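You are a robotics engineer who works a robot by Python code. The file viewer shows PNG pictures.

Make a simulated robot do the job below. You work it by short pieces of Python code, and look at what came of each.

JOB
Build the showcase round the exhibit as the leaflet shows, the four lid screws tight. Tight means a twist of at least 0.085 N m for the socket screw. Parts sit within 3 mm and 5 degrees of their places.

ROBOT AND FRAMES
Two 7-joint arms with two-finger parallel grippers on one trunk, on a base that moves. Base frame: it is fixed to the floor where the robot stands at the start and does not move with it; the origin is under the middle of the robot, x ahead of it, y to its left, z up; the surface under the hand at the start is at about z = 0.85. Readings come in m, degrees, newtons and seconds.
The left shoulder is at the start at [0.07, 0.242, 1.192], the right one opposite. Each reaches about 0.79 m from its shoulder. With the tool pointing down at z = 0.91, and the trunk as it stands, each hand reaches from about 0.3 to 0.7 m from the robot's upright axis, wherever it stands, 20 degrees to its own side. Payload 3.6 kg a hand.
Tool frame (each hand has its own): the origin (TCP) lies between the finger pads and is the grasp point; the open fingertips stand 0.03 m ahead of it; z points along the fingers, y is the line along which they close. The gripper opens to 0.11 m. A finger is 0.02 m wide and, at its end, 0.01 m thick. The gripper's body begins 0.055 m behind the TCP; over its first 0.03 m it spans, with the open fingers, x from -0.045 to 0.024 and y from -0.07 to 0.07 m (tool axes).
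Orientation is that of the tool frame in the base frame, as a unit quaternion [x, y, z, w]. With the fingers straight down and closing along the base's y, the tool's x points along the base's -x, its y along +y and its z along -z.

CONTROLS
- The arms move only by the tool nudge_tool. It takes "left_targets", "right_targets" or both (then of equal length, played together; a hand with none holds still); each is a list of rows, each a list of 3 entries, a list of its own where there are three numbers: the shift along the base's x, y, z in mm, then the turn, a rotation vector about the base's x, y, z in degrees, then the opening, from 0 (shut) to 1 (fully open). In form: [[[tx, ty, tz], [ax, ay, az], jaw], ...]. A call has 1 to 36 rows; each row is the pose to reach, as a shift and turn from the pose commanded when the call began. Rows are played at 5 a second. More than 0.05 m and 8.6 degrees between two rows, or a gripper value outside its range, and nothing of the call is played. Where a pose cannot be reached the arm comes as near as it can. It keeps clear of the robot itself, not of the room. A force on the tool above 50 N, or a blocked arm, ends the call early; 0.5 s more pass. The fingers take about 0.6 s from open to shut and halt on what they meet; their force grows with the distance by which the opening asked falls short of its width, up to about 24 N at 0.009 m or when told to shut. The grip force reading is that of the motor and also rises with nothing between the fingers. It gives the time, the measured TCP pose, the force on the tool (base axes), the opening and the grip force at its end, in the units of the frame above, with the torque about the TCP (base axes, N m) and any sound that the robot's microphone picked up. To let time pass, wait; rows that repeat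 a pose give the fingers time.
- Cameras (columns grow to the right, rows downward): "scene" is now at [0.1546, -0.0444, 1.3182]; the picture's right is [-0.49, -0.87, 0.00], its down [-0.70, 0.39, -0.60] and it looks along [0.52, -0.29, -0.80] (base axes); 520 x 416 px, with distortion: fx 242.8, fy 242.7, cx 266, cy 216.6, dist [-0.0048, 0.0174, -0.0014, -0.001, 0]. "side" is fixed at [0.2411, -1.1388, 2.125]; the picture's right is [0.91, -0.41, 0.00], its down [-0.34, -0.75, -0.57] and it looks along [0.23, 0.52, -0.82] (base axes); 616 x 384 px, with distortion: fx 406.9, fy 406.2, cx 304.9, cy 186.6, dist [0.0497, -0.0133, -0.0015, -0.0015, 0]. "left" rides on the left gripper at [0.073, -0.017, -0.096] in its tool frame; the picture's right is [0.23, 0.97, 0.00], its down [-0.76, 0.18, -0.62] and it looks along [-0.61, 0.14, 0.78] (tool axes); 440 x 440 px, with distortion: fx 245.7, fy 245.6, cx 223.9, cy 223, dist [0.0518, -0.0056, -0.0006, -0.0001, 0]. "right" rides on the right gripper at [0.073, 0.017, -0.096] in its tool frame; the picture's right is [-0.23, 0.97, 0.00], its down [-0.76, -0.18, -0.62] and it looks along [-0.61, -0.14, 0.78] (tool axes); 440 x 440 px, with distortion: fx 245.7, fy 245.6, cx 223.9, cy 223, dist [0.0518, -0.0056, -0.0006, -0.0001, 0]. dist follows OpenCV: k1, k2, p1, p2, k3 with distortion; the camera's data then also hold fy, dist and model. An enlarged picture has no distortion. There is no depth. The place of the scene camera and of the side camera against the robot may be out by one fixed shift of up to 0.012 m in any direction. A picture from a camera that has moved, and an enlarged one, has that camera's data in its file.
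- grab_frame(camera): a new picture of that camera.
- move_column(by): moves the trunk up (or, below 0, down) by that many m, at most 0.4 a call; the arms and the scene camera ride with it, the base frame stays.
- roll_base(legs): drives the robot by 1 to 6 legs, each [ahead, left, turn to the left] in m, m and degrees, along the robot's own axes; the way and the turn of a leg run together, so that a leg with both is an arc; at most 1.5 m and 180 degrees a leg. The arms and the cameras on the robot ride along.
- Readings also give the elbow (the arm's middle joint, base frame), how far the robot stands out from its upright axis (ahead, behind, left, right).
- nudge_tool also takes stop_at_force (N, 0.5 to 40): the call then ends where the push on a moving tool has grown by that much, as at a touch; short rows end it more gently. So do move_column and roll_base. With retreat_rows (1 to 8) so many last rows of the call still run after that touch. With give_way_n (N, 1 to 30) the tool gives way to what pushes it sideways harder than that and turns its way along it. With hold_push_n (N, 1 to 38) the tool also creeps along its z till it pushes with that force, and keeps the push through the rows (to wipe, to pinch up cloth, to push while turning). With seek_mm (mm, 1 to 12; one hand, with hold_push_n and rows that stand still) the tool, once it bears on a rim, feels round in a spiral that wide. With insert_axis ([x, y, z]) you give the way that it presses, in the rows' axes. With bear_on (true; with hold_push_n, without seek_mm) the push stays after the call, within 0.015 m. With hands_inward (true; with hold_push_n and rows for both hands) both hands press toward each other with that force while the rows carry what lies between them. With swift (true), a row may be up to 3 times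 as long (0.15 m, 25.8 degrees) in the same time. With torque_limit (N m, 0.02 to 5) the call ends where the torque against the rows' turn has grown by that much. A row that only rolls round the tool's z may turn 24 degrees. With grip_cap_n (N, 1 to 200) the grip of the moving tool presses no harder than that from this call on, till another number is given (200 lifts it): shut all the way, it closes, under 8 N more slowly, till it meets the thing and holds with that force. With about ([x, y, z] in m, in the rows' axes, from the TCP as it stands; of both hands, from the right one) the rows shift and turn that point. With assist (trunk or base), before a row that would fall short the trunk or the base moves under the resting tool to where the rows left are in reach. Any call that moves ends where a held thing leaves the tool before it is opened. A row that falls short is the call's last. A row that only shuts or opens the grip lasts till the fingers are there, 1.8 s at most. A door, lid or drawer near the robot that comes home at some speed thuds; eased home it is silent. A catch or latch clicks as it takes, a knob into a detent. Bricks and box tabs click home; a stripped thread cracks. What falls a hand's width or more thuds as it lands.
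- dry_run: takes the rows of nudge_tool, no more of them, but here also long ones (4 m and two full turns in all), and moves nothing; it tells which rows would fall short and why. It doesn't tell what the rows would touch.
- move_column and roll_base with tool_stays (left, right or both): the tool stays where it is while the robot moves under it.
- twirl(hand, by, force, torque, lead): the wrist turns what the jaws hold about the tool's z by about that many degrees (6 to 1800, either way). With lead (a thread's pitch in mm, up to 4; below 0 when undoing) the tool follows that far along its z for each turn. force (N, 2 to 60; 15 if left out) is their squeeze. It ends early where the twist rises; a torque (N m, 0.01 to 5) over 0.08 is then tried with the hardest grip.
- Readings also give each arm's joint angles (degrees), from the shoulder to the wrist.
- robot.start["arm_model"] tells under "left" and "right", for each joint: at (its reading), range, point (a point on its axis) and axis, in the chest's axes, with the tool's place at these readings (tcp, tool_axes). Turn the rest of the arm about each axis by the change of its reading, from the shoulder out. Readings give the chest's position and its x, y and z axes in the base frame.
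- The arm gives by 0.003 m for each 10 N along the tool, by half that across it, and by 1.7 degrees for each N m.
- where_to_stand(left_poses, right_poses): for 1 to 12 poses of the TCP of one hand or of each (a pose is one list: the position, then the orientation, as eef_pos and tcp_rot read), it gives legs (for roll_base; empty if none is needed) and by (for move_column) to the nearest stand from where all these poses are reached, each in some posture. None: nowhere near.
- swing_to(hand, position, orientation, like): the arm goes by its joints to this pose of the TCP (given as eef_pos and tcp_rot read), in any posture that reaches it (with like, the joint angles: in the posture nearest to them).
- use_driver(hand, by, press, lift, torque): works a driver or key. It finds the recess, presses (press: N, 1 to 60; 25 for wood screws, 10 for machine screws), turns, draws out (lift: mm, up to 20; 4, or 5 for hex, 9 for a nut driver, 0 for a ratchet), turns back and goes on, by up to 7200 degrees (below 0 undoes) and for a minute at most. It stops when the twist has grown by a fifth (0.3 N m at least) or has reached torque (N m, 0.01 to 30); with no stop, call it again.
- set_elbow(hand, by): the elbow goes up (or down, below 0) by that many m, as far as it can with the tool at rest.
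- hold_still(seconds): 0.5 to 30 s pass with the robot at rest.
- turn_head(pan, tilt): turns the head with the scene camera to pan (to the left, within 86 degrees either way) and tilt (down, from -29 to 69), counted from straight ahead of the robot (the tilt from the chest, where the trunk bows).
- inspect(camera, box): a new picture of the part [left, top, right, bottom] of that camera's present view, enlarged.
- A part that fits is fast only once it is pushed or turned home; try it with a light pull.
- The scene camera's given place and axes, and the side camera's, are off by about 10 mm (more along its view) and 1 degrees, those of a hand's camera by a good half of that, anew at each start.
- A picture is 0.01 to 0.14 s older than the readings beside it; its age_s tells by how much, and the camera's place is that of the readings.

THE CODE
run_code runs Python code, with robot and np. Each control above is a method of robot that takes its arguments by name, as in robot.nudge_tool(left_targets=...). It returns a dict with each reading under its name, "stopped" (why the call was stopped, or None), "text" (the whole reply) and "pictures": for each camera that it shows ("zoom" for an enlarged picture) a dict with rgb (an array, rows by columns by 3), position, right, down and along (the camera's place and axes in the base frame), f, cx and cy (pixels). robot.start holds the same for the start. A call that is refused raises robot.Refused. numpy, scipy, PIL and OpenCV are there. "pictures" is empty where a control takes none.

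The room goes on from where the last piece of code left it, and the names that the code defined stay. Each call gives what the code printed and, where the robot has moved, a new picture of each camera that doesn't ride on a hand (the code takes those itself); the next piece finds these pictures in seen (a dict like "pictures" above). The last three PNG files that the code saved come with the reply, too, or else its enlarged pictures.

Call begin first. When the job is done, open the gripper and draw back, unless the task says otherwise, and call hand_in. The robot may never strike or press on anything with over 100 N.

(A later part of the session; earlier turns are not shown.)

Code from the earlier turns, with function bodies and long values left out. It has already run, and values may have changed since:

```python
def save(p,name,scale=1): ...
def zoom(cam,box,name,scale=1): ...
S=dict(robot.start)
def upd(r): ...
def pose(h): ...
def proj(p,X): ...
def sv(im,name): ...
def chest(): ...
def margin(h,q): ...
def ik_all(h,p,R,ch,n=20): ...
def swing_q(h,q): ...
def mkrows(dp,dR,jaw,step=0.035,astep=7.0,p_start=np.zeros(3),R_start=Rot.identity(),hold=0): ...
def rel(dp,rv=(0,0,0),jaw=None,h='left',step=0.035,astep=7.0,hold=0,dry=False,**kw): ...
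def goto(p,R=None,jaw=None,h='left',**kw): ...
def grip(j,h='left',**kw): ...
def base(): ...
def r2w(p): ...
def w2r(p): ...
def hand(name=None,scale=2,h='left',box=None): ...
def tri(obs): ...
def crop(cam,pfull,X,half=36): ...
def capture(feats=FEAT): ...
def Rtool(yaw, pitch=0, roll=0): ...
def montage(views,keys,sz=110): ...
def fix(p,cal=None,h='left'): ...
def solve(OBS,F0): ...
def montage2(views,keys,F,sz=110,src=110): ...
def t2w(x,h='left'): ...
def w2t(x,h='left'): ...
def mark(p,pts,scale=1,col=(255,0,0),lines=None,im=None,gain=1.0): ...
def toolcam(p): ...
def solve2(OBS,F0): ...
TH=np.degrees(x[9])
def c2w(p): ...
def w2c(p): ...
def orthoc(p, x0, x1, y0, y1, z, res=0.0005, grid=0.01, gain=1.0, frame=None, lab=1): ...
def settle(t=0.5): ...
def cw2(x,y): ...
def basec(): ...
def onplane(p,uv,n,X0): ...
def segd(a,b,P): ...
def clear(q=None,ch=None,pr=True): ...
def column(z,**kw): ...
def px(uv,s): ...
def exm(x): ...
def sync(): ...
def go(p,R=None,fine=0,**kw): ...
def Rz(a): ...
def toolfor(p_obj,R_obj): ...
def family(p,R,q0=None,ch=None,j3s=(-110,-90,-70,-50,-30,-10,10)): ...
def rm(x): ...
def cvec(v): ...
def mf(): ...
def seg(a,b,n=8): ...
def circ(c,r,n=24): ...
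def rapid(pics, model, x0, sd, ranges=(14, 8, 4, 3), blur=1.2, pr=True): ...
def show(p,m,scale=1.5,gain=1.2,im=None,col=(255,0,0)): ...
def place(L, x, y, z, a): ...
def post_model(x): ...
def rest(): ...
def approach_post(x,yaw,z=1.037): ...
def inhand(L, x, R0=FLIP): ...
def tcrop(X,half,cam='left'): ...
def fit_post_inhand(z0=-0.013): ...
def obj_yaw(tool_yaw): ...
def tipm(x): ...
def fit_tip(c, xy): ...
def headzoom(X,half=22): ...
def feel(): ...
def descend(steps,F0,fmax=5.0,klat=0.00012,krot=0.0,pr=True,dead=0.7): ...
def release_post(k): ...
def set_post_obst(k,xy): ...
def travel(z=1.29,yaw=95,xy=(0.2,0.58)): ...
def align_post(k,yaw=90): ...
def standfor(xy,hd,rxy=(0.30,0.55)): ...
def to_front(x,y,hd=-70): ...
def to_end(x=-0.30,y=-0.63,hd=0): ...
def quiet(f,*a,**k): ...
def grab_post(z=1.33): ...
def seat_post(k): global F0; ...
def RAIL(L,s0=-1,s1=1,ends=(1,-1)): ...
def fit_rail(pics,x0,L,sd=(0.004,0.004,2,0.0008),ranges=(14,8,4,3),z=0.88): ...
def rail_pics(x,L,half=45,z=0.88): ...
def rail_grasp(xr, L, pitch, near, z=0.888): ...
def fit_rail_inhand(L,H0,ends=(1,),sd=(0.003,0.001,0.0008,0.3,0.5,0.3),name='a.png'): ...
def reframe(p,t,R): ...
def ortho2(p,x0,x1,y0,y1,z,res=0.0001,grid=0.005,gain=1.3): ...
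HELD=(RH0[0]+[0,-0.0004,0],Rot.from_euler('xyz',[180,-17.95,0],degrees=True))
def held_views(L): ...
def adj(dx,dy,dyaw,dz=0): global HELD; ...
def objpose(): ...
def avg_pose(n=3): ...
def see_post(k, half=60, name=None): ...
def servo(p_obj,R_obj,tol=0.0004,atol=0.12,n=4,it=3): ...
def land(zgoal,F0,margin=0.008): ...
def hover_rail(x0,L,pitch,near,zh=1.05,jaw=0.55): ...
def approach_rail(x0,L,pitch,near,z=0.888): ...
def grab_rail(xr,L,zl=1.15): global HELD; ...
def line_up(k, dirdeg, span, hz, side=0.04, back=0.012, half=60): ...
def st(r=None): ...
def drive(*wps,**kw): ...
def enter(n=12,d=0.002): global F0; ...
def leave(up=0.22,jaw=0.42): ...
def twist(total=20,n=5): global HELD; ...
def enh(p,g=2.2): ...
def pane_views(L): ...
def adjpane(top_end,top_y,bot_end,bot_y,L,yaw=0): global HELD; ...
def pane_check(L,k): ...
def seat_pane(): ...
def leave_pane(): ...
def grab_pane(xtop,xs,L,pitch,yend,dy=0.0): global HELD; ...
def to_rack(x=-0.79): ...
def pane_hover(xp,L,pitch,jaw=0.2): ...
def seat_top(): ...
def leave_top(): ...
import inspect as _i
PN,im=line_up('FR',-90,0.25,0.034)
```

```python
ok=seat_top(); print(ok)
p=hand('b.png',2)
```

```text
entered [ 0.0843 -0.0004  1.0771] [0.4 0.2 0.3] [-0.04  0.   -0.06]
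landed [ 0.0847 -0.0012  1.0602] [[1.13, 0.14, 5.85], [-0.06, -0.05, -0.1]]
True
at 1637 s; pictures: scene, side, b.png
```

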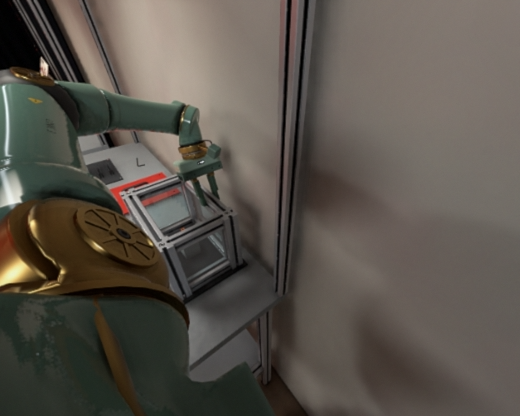

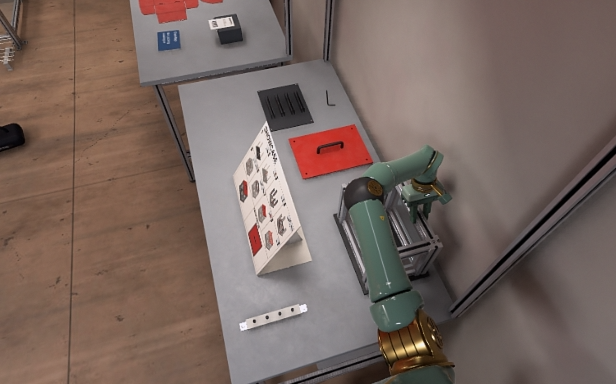

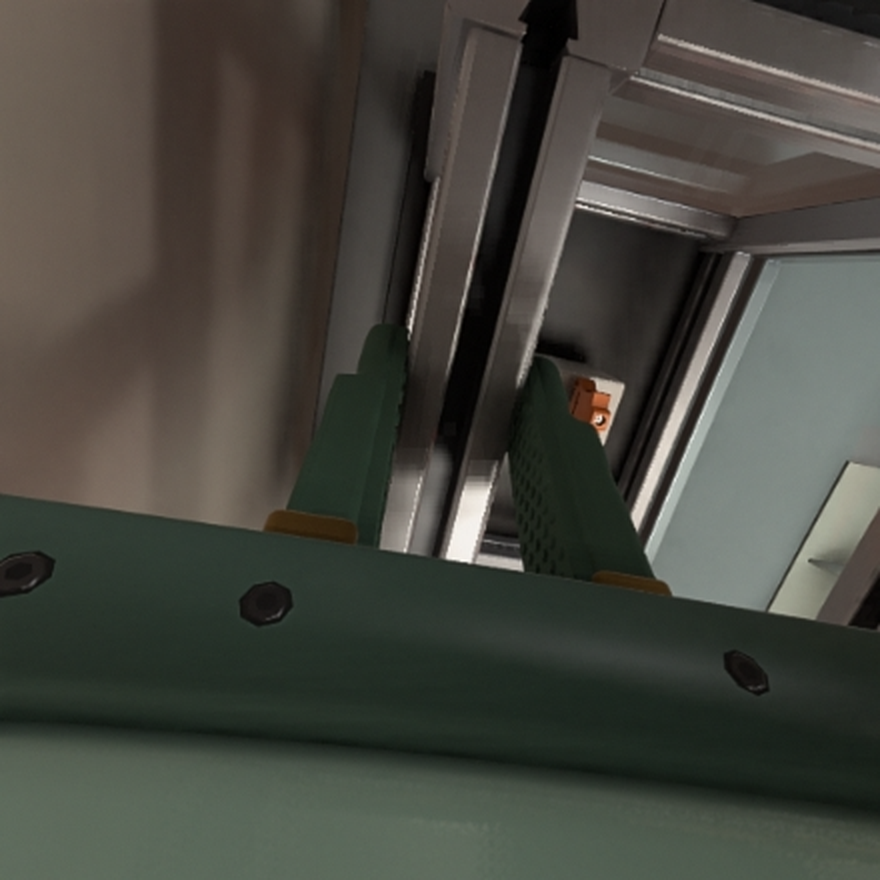

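```python
leave_top()
st(go(c2w([0.0,-0.08,1.28]),Rtool(TH+100,0))); clear()
p=rest(); save(p,'a.png',2)
sv(orthoc(fix(p),-0.14,0.14,-0.18,0.18,1.06,res=0.0004,grid=0.05,gain=1.3),'b.png')
zoom('side',[225,120,325,280],'c.png',1)
```

```text
tcp [ 0.0834 -0.0262  1.0708] yaw 90.4 z [-0.003 -0.315 -0.949] F [ 0.7 -0.4 -0.4] open 0.0466 g 0.0 q [36, 101, -59, 76, -83, 90, -142]
tcp [ 0.0832 -0.0264  1.1499] yaw 90.4 z [-0.003 -0.312 -0.95 ] F [ 0.1 -0.6 -0.4] open 0.0466 g 0.1 q [35, 106, -49, 77, -87, 102, -144]
tcp [ 0.0012 -0.0789  1.2791] yaw 100.0 z [ 0.002  0.004 -1.   ] F [-0.1  0.5 -0.7] open 0.0466 g 0.0 q [44, 135, -46, 109, -89, 100, -121]
   clearance ['upper:framepost 0.249', 'fore:wall 0.121', 'wrist:wall 0.124']
at 1644 s; pictures: scene, side, a.png, b.png, c.png
```

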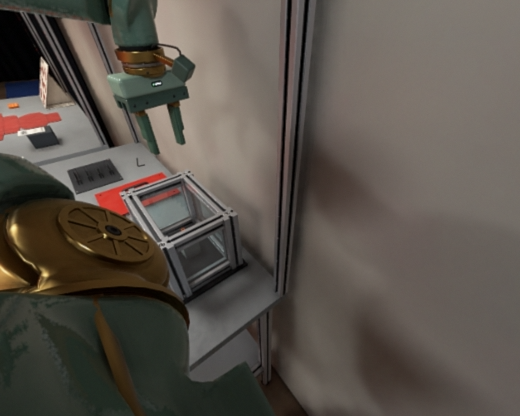

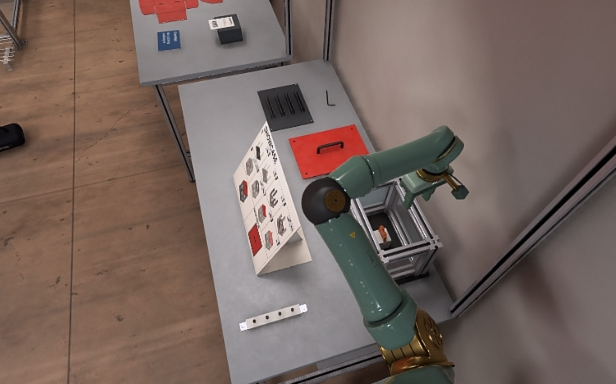

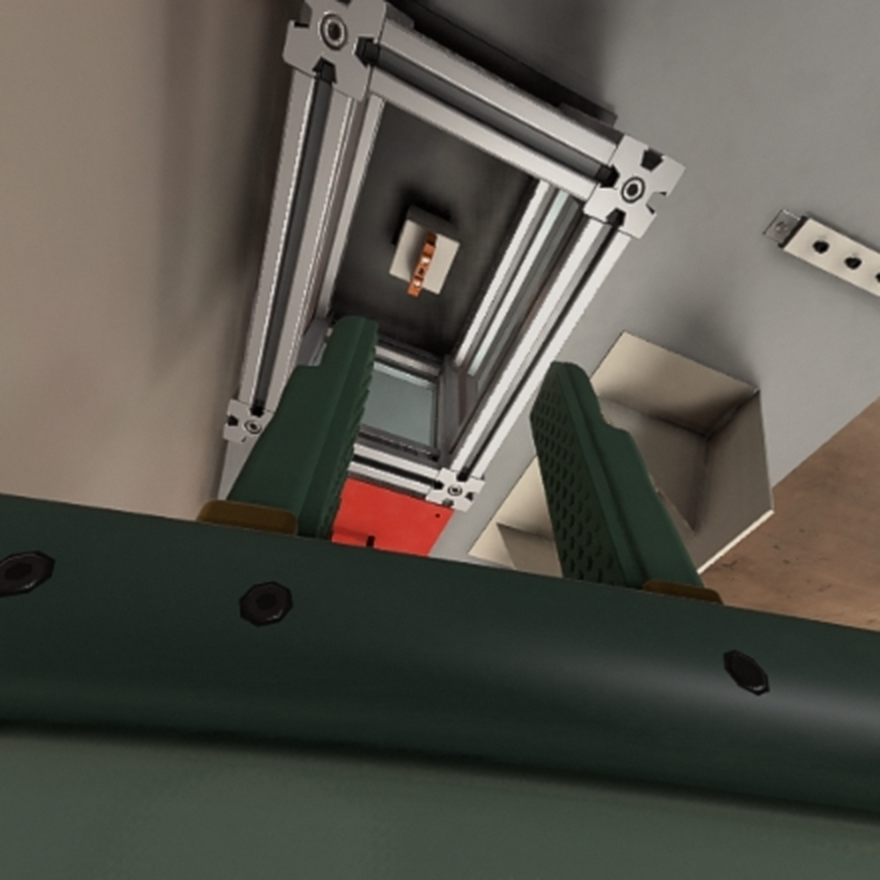

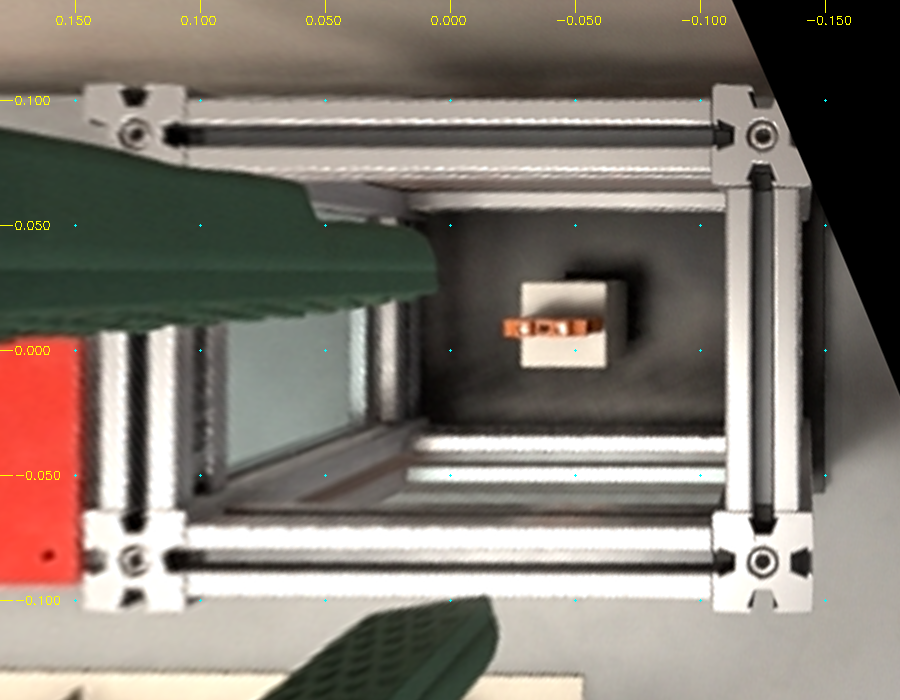

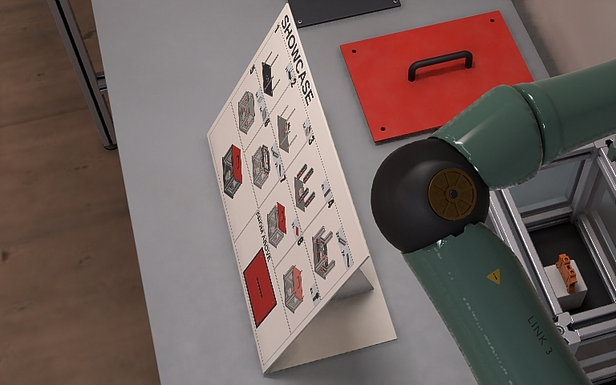

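```python
travel(1.29,95,(0.2,0.56))
quiet(to_front,-0.95,0.3,-68); print(basec())
print(S.keys())
r=upd(robot.turn_head(pan=60,tilt=35))
p=robot.grab_frame(camera='scene')['pictures']['scene']; save(p,'a.png',2)
print(proj(p,c2w([-0.36,0.21,0.98])))
```

```text
tcp [ 0.011  -0.0908  1.2911] yaw 89.7 z [ 0.001  0.002 -1.   ] F [ 0.2  0.7 -0.3] open 0.0466 g 0.0 q [42, 135, -42, 109, -88, 102, -130]
[ -0.9478   0.3067 -68.2069]
dict_keys(['stopped', 'text', 'clock', 'left_eef_pos', 'left_tcp_rot', 'left_wrist_force', 'left_torque', 'left_opening', 'left_grasp_force', 'left_joint angles', 'left_elbow', 'right_eef_pos', 'right_tcp_rot', 'right_wrist_force', 'right_torque', 'right_opening', 'right_grasp_force', 'right_joint angles', 'right_elbow', 'trunk travel left (down, up)', 'robot x, y, heading', 'stands out', 'chest position', 'chest axes', 'head pan, tilt', 'pictures', 'arm_model', 'right hand out of reach, approached as far as the arm can', "right joints allow a turn about the tool's z of", 'left_mean force', 'right_mean force', "left joints allow a turn about the tool's z of", 'stopped in row 6 (left hand)', 'stopped in row 4 (left hand)', 'left hand out of reach, approached as far as the arm can', 'stops so far', 'stopped in leg 2'])
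[257.7826 266.3039]
at 1661 s; pictures: scene, side, a.png
```

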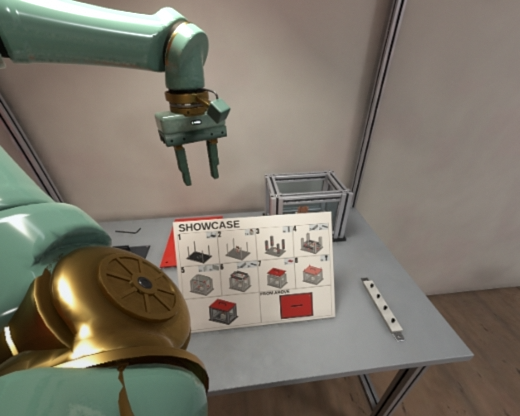

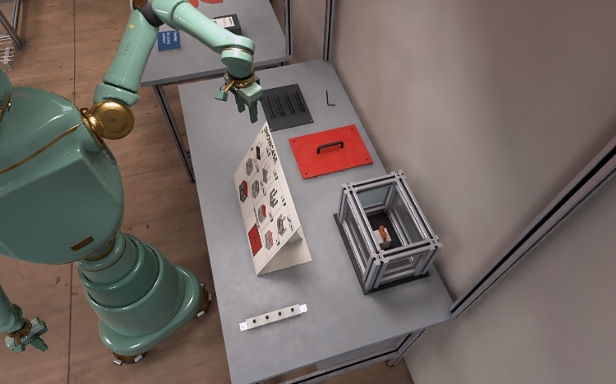

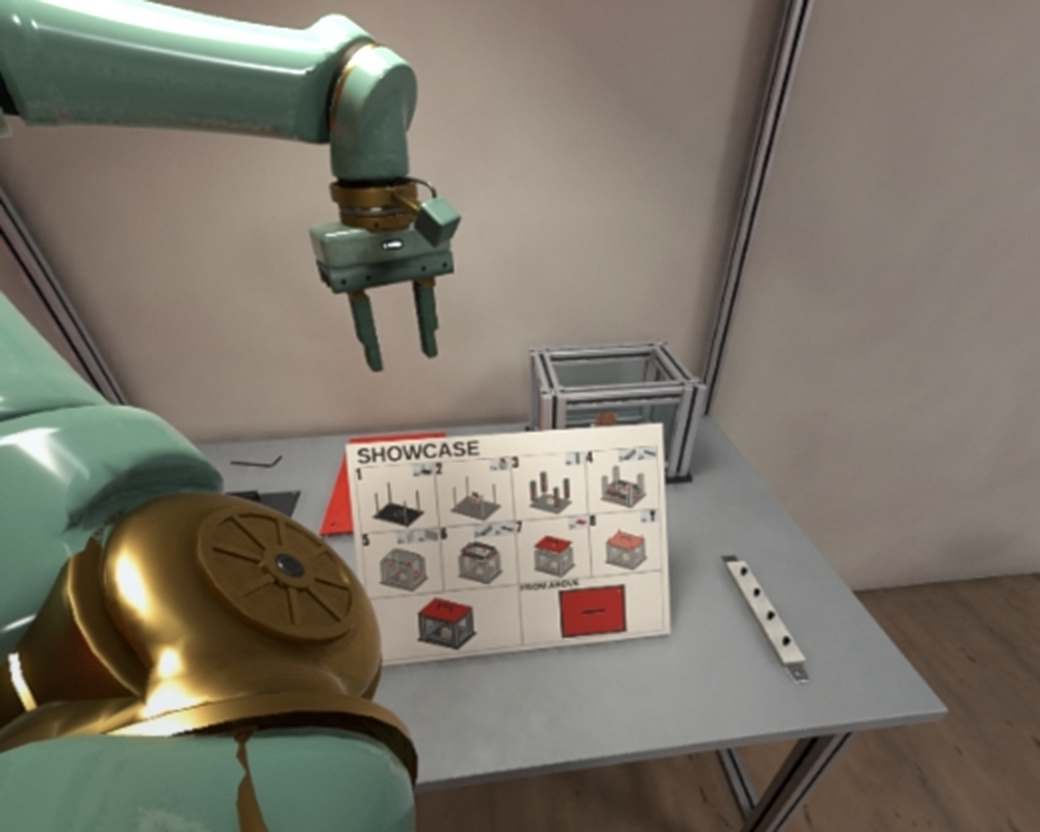

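```python
zoom('scene',[255,250,340,320],'a.png',2)
zoom('scene',[175,215,340,335],'b.png',2)
zoom('scene',[345,265,425,345],'c.png',2)
```

```text
at 1661 s; pictures: a.png, b.png, c.png
```

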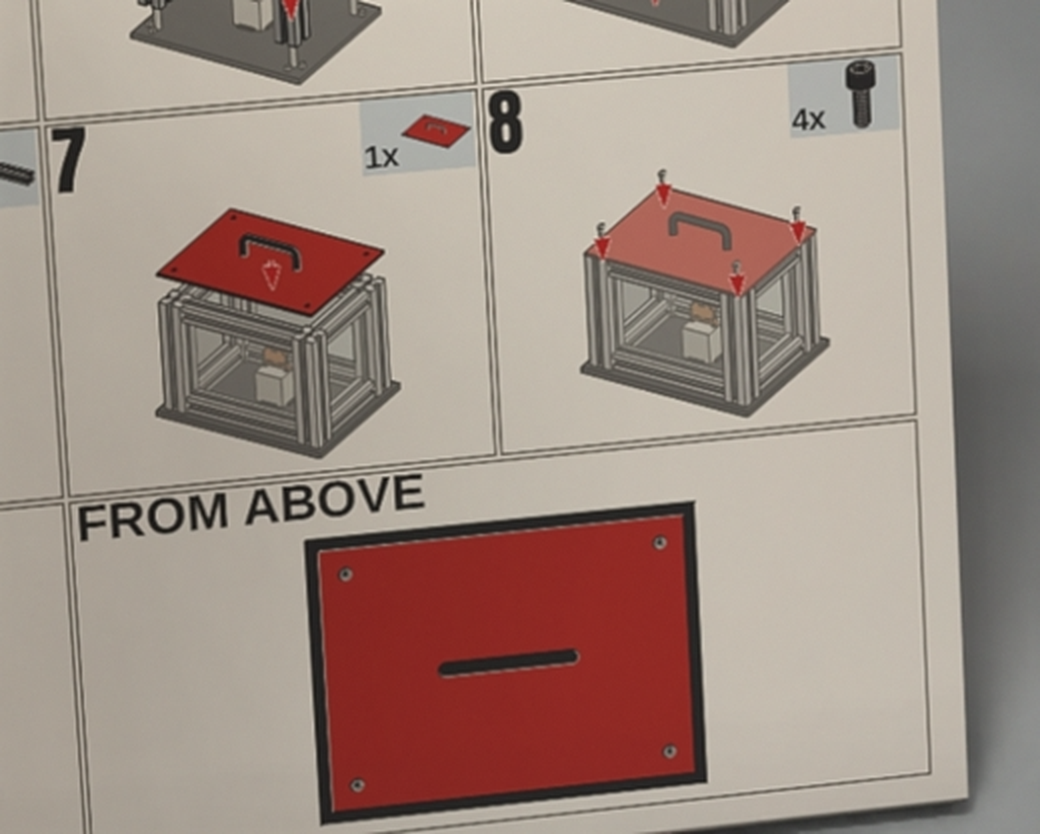

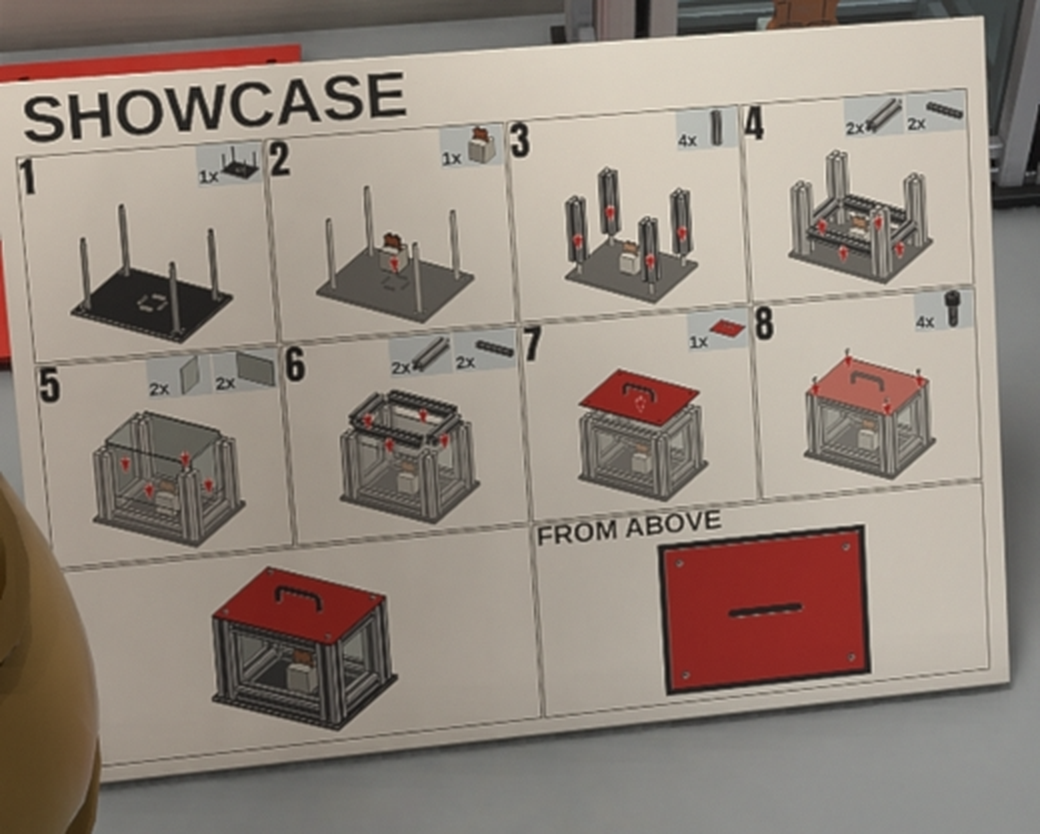

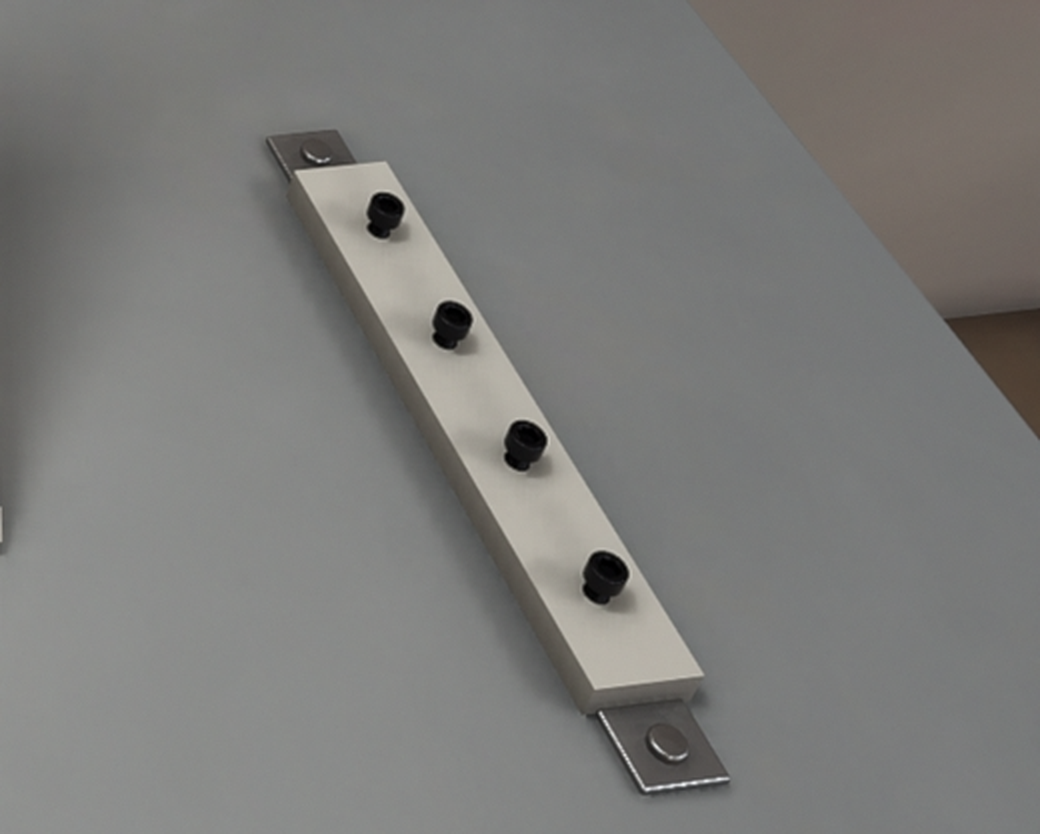

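```python
drive(cw2(-0.95,0.58),cw2(-0.75,0.58))
st(go(c2w([-0.10,0.50,1.27]),Rtool(TH+100,0))); st(go(c2w([-0.05,0.45,1.24]),Rtool(TH+180,0))); clear()
grip(0.6)
st(go(c2w([-0.02,0.435,1.16]),Rtool(TH+180,8))); clear()
p=rest(); save(p,'a.png',2)
sv(orthoc(fix(p),-0.22,0.15,0.29,0.59,0.854,res=0.0004,grid=0.05,gain=1.1),'b.png')
print(chest()[0])
```

```text
base [ -0.7501   0.5754 -68.2069] None []
tcp [-0.0987  0.5001  1.2677] yaw 100.2 z [ 0.001 -0.    -1.   ] F [ 0.1 -0.6 -0.2] open 0.0466 g 0.1 q [16, 121, -20, 93, -92, 102, -51]
tcp [-0.0488  0.4489  1.241 ] yaw 180.0 z [-0.002  0.004 -1.   ] F [ 0.6  0.3 -0.8] open 0.0466 g 0.2 q [-11, 119, 0, 76, -90, 100, 25]
   clearance ['upper:leaflet 0.292', 'fore:wall 0.170', 'wrist:wall 0.173']
tcp [-0.0199  0.4361  1.1589] yaw 180.0 z [ 0.138 -0.001 -0.99 ] F [-0.1  0.4 -0.1] open 0.0656 g 0.1 q [-22, 114, 4, 78, -94, 82, 37]
   clearance ['upper:leaflet 0.280', 'fore:wall 0.167', 'wrist:wall 0.159']
[ 0.0741 -0.0288  1.3161]
at 1673 s; pictures: scene, side, a.png, b.png
```

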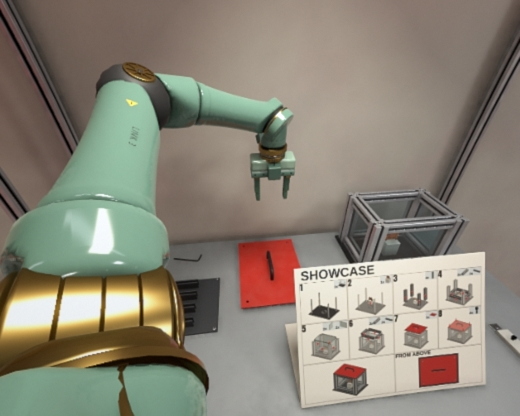

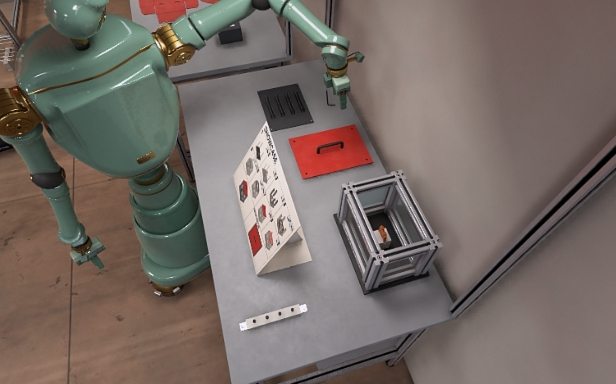

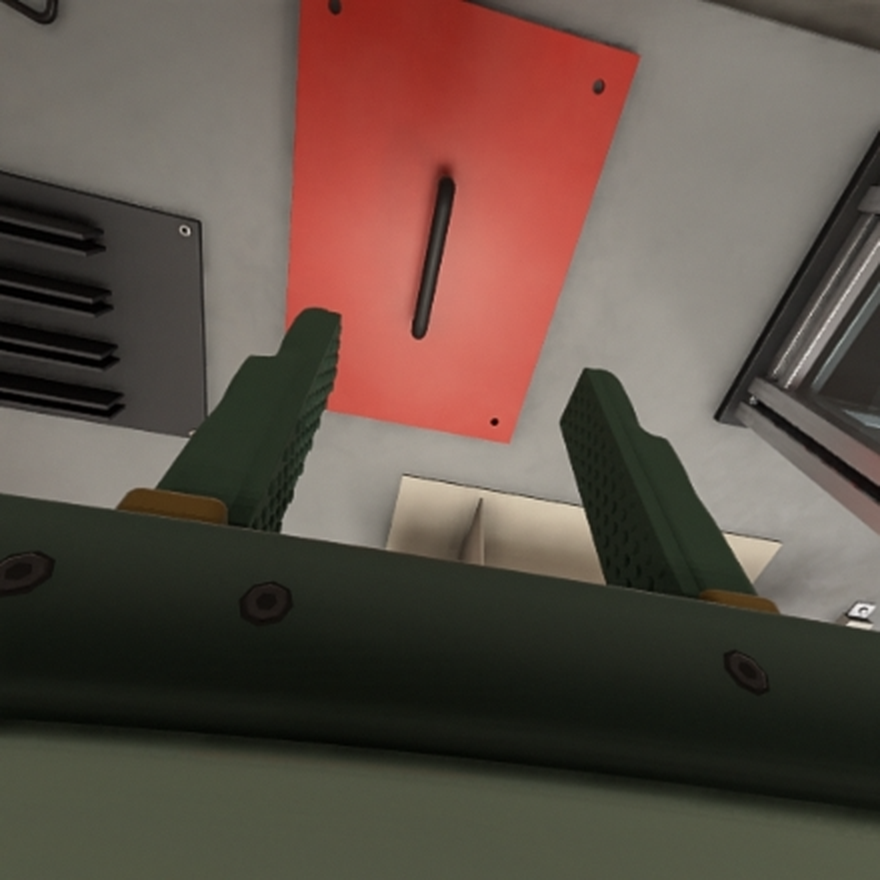

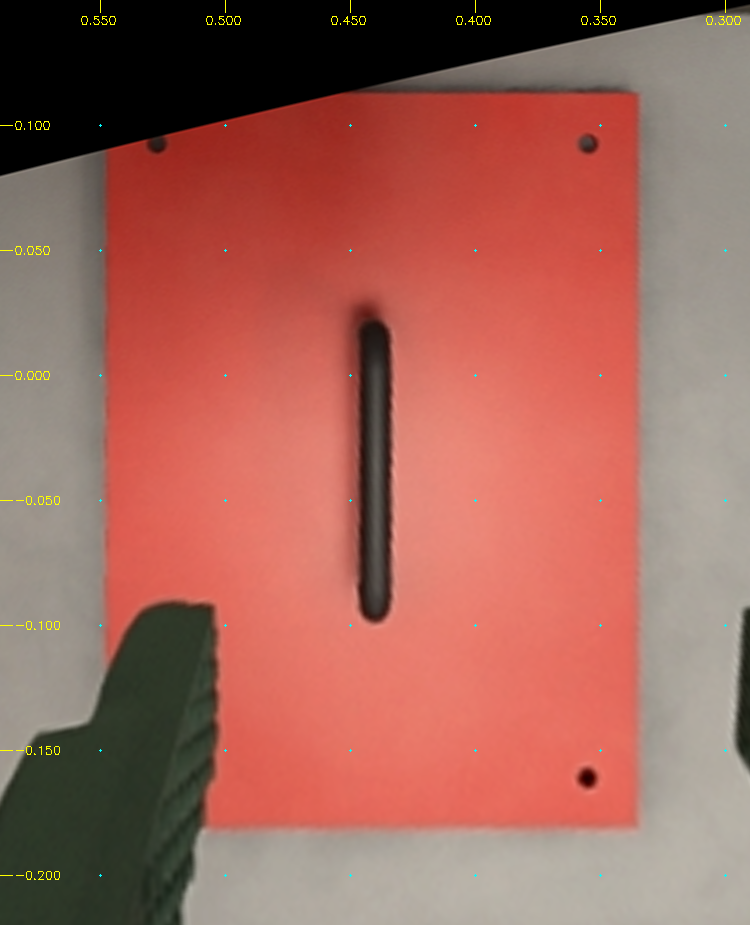

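```python
LP=[]
def lidpics(pts,half=30):
    pf=rest(); out=[]
    for X in pts:
        u=proj(fix(pf),c2w(X))
        if 5<u[0]<435 and 5<u[1]<300: out.append(fix(crop('left',pf,c2w(X),half)))
    return pf,out
HP=[[0.091,0.356,0.86],[0.091,0.526,0.86],[-0.159,0.356,0.86],[-0.159,0.526,0.86]]
pf,o=lidpics(HP[:3]); LP+=o
zoom('scene',[232,232,312,312],'c.png',2)
st(go(c2w([-0.035,0.40,1.16]),Rtool(TH+100,0)))
st(go(c2w([-0.035,0.33,1.03]),Rtool(TH+90,0))); clear()
pf2=rest(); save(pf2,'a.png',2)
c2=fix(crop('left',pf2,c2w([-0.033,0.441,0.875]),70)); save(c2,'b.png',2)
```

```text
tcp [-0.0357  0.4001  1.1597] yaw 100.0 z [-0.001 -0.004 -1.   ] F [-0.1  0.7 -0.6] open 0.0656 g 0.0 q [-36, 119, 13, 68, -82, 86, -51]
tcp [-0.0338  0.3368  1.0403] yaw 90.7 z [ 0.004 -0.    -1.   ] F [-0.6 -0.1 -0.1] open 0.0656 g 0.1 q [-67, 138, 3, 51, -38, 65, -66]
   >> ['left hand out of reach, approached as far as the arm can: row 5 (row 5: joint 1 at its end (1 is at the shoulder); short by 0.01 m and 1.0 degrees)']
   clearance ['upper:leaflet 0.209', 'fore:wall 0.155', 'wrist:wall 0.158']
at 1678 s; pictures: scene, side, c.png, a.png, b.png
```

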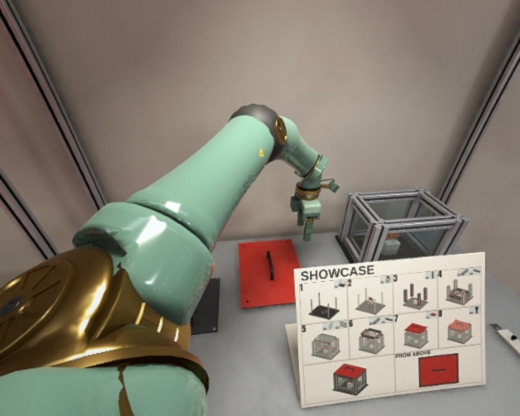

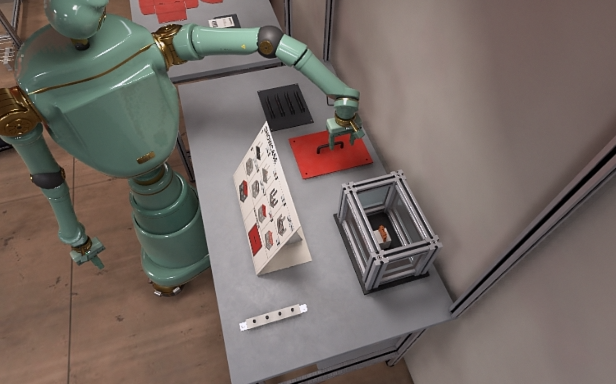

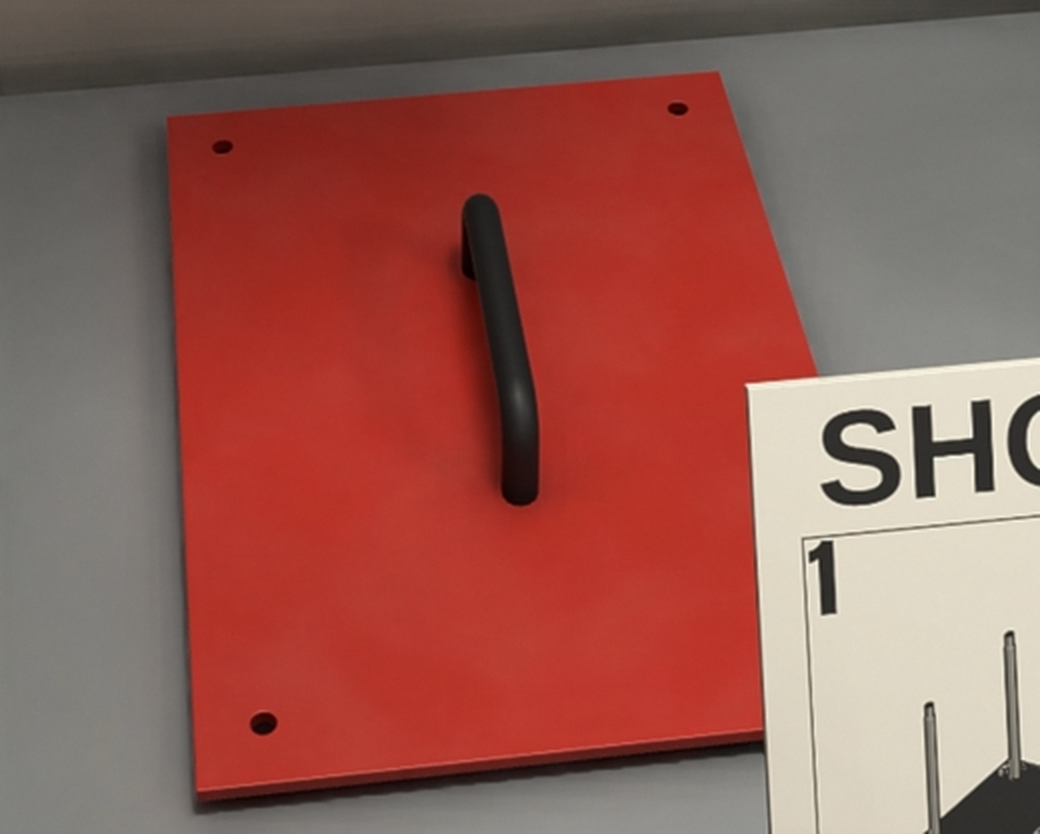

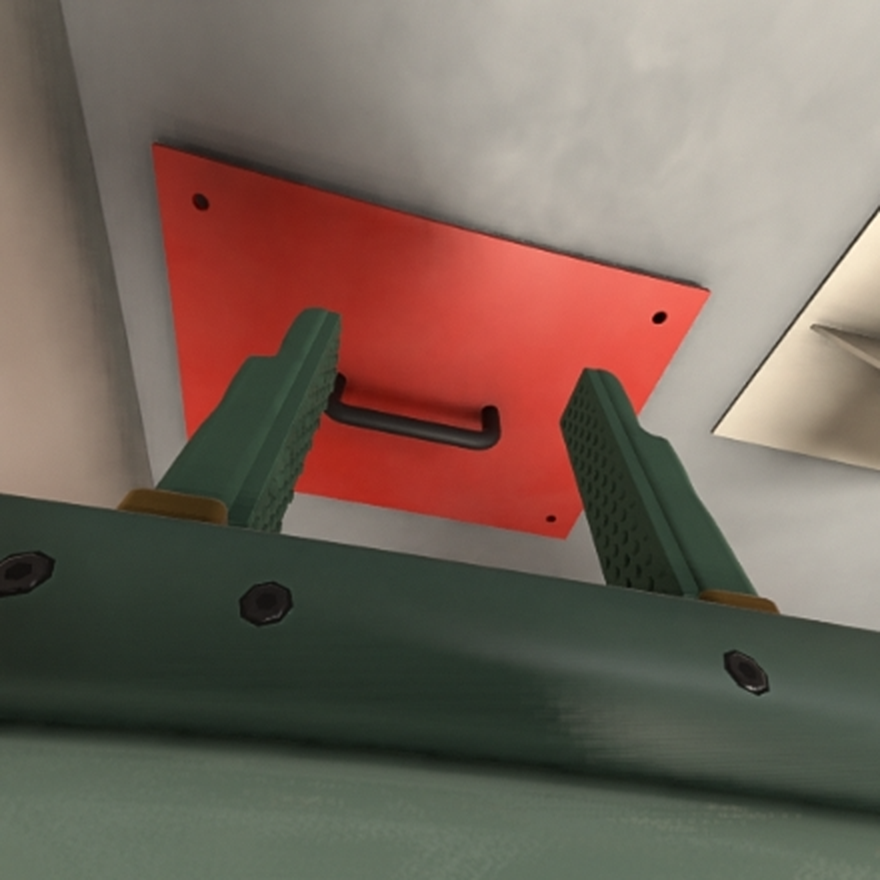

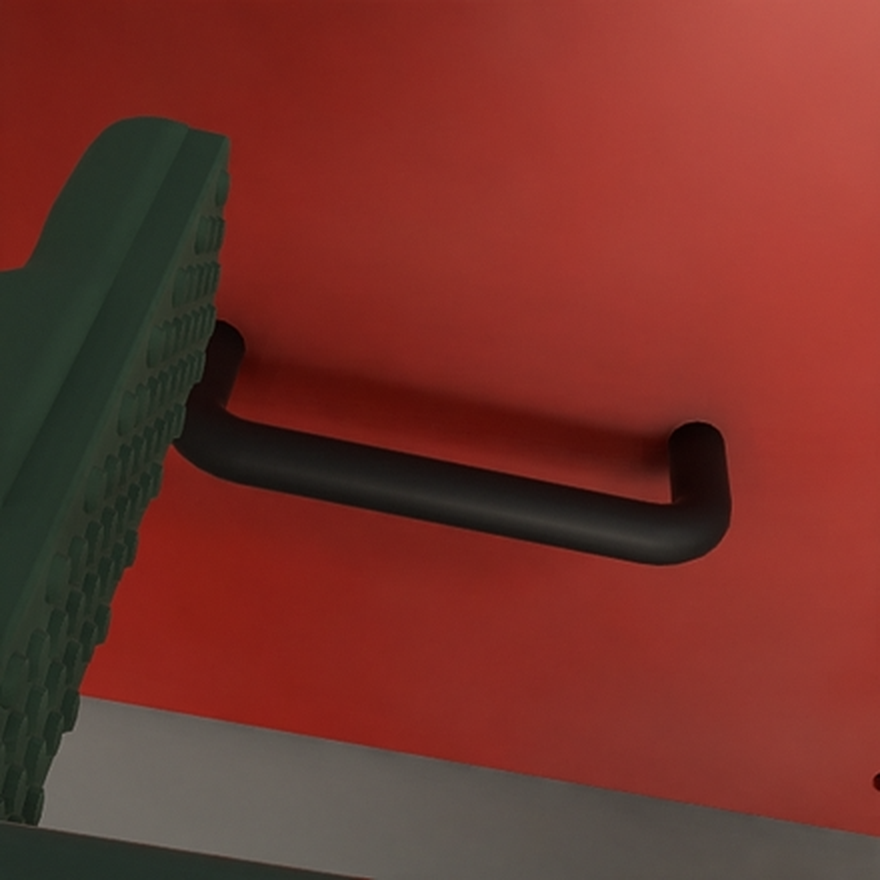

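```python
pf3,o=lidpics([HP[0],HP[2],HP[3]]); LP2=o
def LID(holes=(0,1,2,3),rh=0.004):
    H=[(0.125,-0.085),(0.125,0.085),(-0.125,-0.085),(-0.125,0.085)]; out=[]
    for i in holes:
        x,y=H[i]; sx,sy=np.sign(x),np.sign(y)
        out+=[circ(np.array([x,y,0]),rh,16),seg(np.array([sx*0.143,sy*0.105,0]),np.array([sx*0.11,sy*0.105,0]),8),seg(np.array([sx*0.145,sy*0.103,0]),np.array([sx*0.145,sy*0.07,0]),8)]
    return np.concatenate(out)
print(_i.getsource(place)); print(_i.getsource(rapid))
lm=lambda x: place(LID(),x[0],x[1],x[3],x[2])
xl=rapid(LP,lm,[-0.033,0.441,0,0.86],[0.003,0.003,1,0.003],ranges=(20,10,5,3))
xl2=rapid(LP2,lm,xl,[0.003,0.003,1,0.003],ranges=(20,10,5,3))
ims=[show(c,lm(xl),0.9) for c in LP]+[show(c,lm(xl2),0.9) for c in LP2]
print(type(ims[0]))
ims=[np.asarray(i) for i in ims]
sv(np.vstack([np.hstack(ims[:3]),np.hstack(ims[3:6])]),'a.png')
for uv in [(440,478),(440,532)]:
    P=onplane(c2,np.array(uv)/2,cvec([0,1,0]),c2w([xl[0],xl[1],0])); print(w2c(P))
```

```text
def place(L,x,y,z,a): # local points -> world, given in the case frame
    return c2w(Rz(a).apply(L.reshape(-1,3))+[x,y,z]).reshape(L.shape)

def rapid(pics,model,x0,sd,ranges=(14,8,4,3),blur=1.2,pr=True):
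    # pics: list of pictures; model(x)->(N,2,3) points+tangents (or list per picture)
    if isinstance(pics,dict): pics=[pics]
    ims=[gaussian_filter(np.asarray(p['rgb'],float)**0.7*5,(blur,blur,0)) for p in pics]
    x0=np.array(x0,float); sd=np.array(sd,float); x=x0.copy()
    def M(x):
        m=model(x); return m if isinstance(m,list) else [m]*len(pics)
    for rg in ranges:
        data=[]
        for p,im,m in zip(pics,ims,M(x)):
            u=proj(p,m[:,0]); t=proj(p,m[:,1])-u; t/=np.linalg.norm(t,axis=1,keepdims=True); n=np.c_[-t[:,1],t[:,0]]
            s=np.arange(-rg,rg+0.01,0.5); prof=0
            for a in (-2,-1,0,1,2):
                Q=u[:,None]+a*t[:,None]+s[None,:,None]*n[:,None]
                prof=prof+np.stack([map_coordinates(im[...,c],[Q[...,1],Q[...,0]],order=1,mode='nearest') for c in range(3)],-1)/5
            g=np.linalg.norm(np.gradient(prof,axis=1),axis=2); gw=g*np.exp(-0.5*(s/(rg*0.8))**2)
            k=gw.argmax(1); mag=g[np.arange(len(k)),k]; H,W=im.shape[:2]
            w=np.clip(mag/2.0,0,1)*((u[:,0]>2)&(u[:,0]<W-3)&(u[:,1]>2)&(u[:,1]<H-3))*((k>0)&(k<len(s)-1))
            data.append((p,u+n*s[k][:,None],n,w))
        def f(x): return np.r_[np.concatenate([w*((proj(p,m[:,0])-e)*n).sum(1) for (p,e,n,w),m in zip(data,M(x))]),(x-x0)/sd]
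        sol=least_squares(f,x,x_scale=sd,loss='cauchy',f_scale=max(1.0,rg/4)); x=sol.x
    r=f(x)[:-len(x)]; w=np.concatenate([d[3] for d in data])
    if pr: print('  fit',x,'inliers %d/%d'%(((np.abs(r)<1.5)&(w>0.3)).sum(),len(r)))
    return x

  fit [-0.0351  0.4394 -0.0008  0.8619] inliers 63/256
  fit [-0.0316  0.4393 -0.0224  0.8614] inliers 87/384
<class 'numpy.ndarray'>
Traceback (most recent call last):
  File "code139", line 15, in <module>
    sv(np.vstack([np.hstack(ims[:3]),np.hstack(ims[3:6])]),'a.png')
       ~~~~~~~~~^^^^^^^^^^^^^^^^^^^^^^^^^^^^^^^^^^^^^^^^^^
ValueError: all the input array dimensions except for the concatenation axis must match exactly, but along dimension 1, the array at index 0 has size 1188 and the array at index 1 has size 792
at 1679 s; pictures: scene, side, 2743_zoom.png, 2744_zoom.png, 2745_zoom.png
```

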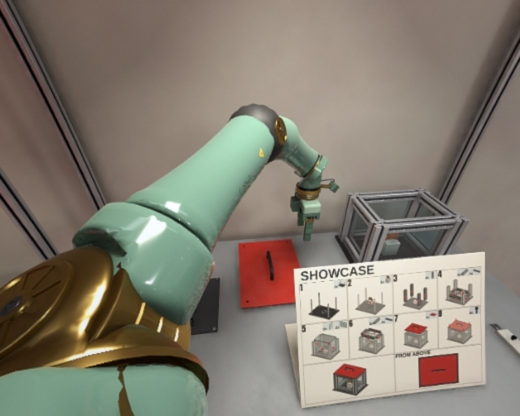

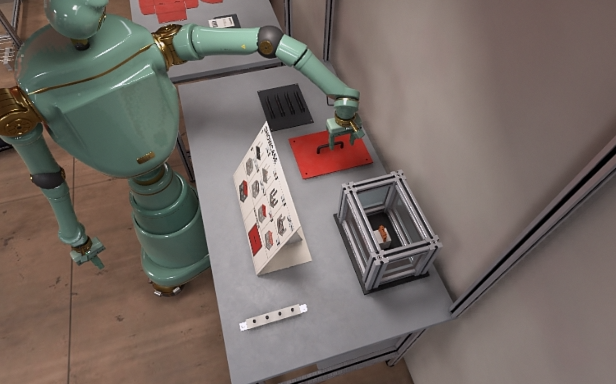

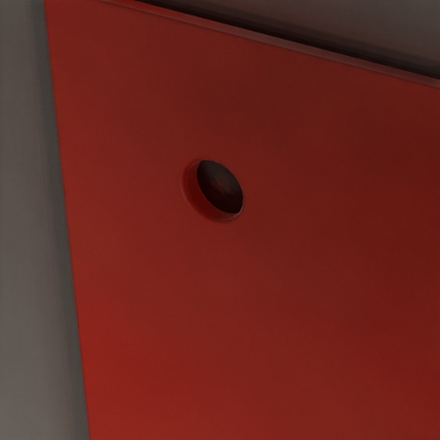

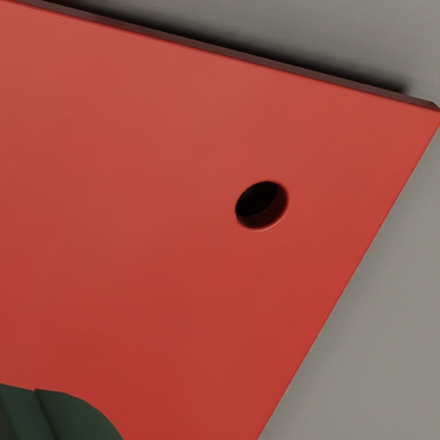

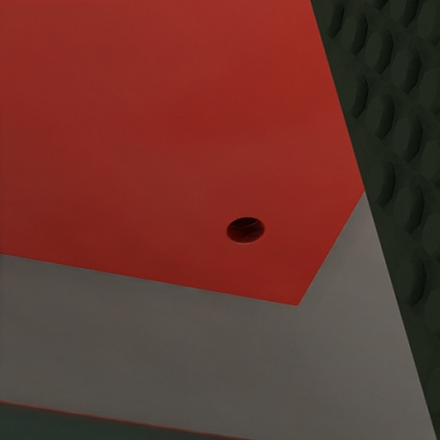

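```python
for uv in [(440,478),(440,532)]:
    P=onplane(c2,np.array(uv)/2,cvec([0,1,0]),c2w([xl2[0],xl2[1],0])); print(w2c(P))
for uv in [(698,422),(733,500),(174,440)]:
    P=onplane(c2,np.array(uv)/2,cvec([0,1,0]),c2w([xl2[0],xl2[1],0])); print(w2c(P))
sync(); st(rel([0,0.0,0.10])); st(go(c2w([-0.04,0.45,1.17]),Rtool(TH+110,0)));  st(go(c2w([-0.04,0.44,1.15]),Rtool(TH+180,15))); clear()
for cz in (1.32,1.22,1.15):
    ch=chest(); ch=(np.array([ch[0][0],ch[0][1],cz]),ch[1])
    for pit in (0,20,30):
        print(cz,pit); family(c2w([-0.04,0.44,0.91]),Rtool(TH+180,pit),ch=ch,j3s=(-50,-20,10))
```

```text
[[-0.0297  0.4393  0.8914]]
[[-0.031   0.4393  0.9078]]
[[-0.0827  0.4393  0.8526]]
[[-0.0885  0.4393  0.8788]]
[[0.0193 0.4393 0.8962]]
tcp [-0.0342  0.3376  1.1384] yaw 90.6 z [ 0.004 -0.001 -1.   ] F [-0.7 -0.4  0. ] open 0.0656 g 0.1 q [-51, 137, 2, 56, -49, 77, -66]
tcp [-0.0391  0.4486  1.1693] yaw 109.6 z [ 0.005 -0.01  -1.   ] F [-0.4 -0.2 -0.4] open 0.0656 g 0.1 q [-23, 131, -19, 77, -54, 70, -47]
tcp [-0.0411  0.438   1.1495] yaw 180.1 z [ 0.252  0.002 -0.968] F [ 0.3  0.8 -0.6] open 0.0656 g 0.0 q [-22, 136, -22, 91, -62, 48, 47]
   clearance ['upper:leaflet 0.293', 'fore:wall 0.209', 'wrist:wall 0.192']
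1.32 0
   [  38.   66.  -50.   58. -124.   82.   31.] m 40 [-0.22  0.64  1.21]
   [-83. 143. -20.  58.  17.  45.  -5.] m -17 [-0.24  0.48  1.31]
   [-81. 126.  10.  58. -36.  44.  23.] m -15 [-0.21  0.54  1.31]
1.32 20
   [  29.   71.  -50.   78. -144.   70.   61.] m 20 [-0.22  0.67  1.22]
   [ -76.  147.  -20.   78. -146.   -6.  184.] m -12 [-0.25  0.46  1.34]
   [ -73.  123.   10.   78. -100.   28.   91.] m -7 [-0.21  0.56  1.33]
1.32 30
   [ 25.  72. -50.  83.  59. -70. -67.] m 61 [-0.22  0.68  1.21]
   [-77. 150. -20.  83.  23. -11.  21.] m -11 [-0.26  0.44  1.34]
   [ -74.  124.   10.   83. -133.   35.  121.] m -8 [-0.21  0.56  1.33]
1.22 0
   [-75. 158. -50.  71.  43.  63. -28.] m -11 [-0.28  0.42  1.26]
   [-58. 137. -20.  71. -13.  46.  10.] m 8 [-0.23  0.52  1.3 ]
   [-55. 116.  10.  71. -69.  59.  36.] m 11 [-0.2   0.61  1.27]
1.22 20
   [  36.   82.  -50.   90. -141.   81.   57.] m 23 [-0.21  0.7   1.18]
   [-51. 139. -20.  90. -62.  17.  73.] m 8 [-0.24  0.52  1.33]
   [   9.   53.   10.   90. -183.  114.   21.] m -19 [-0.26  0.68  1.04]
1.22 30
   [-75. 173. -50.  96. -60. -28. 134.] m -26 [-0.34  0.37  1.26]
   [ -52.  141.  -20.   96. -119.   19.  131.] m 6 [-0.25  0.51  1.33]
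   [ -47.  108.   10.   96. -136.   59.   91.] m 19 [-0.2   0.65  1.26]
1.15 0
   [-62. 158. -50.  75.  29.  64. -23.] m -11 [-0.29  0.44  1.25]
   [-42. 134. -20.  75. -33.  54.  19.] m 13 [-0.24  0.56  1.28]
   [-38. 111.  10.  75. -85.  75.  36.] m 28 [-0.21  0.65  1.22]
1.15 20
   [ -59.  168.  -50.   94. -105.  -33.  165.] m -21 [-0.33  0.41  1.27]
   [-33. 134. -20.  94. -76.  33.  70.] m 13 [-0.24  0.58  1.3 ]
   [  12.   61.   10.   94. -182.  125.   18.] m -18 [-0.24  0.68  1.01]
1.15 30
   [-61. 172. -50. 101. -79. -23. 139.] m -25 [-0.35  0.39  1.27]
   [ -33.  135.  -20.  101. -108.   33.  102.] m 12 [-0.25  0.58  1.31]
   [ -25.   96.   10.  101. -143.   81.   69.] m 21 [-0.21  0.7   1.17]
at 1683 s; pictures: scene, side
```

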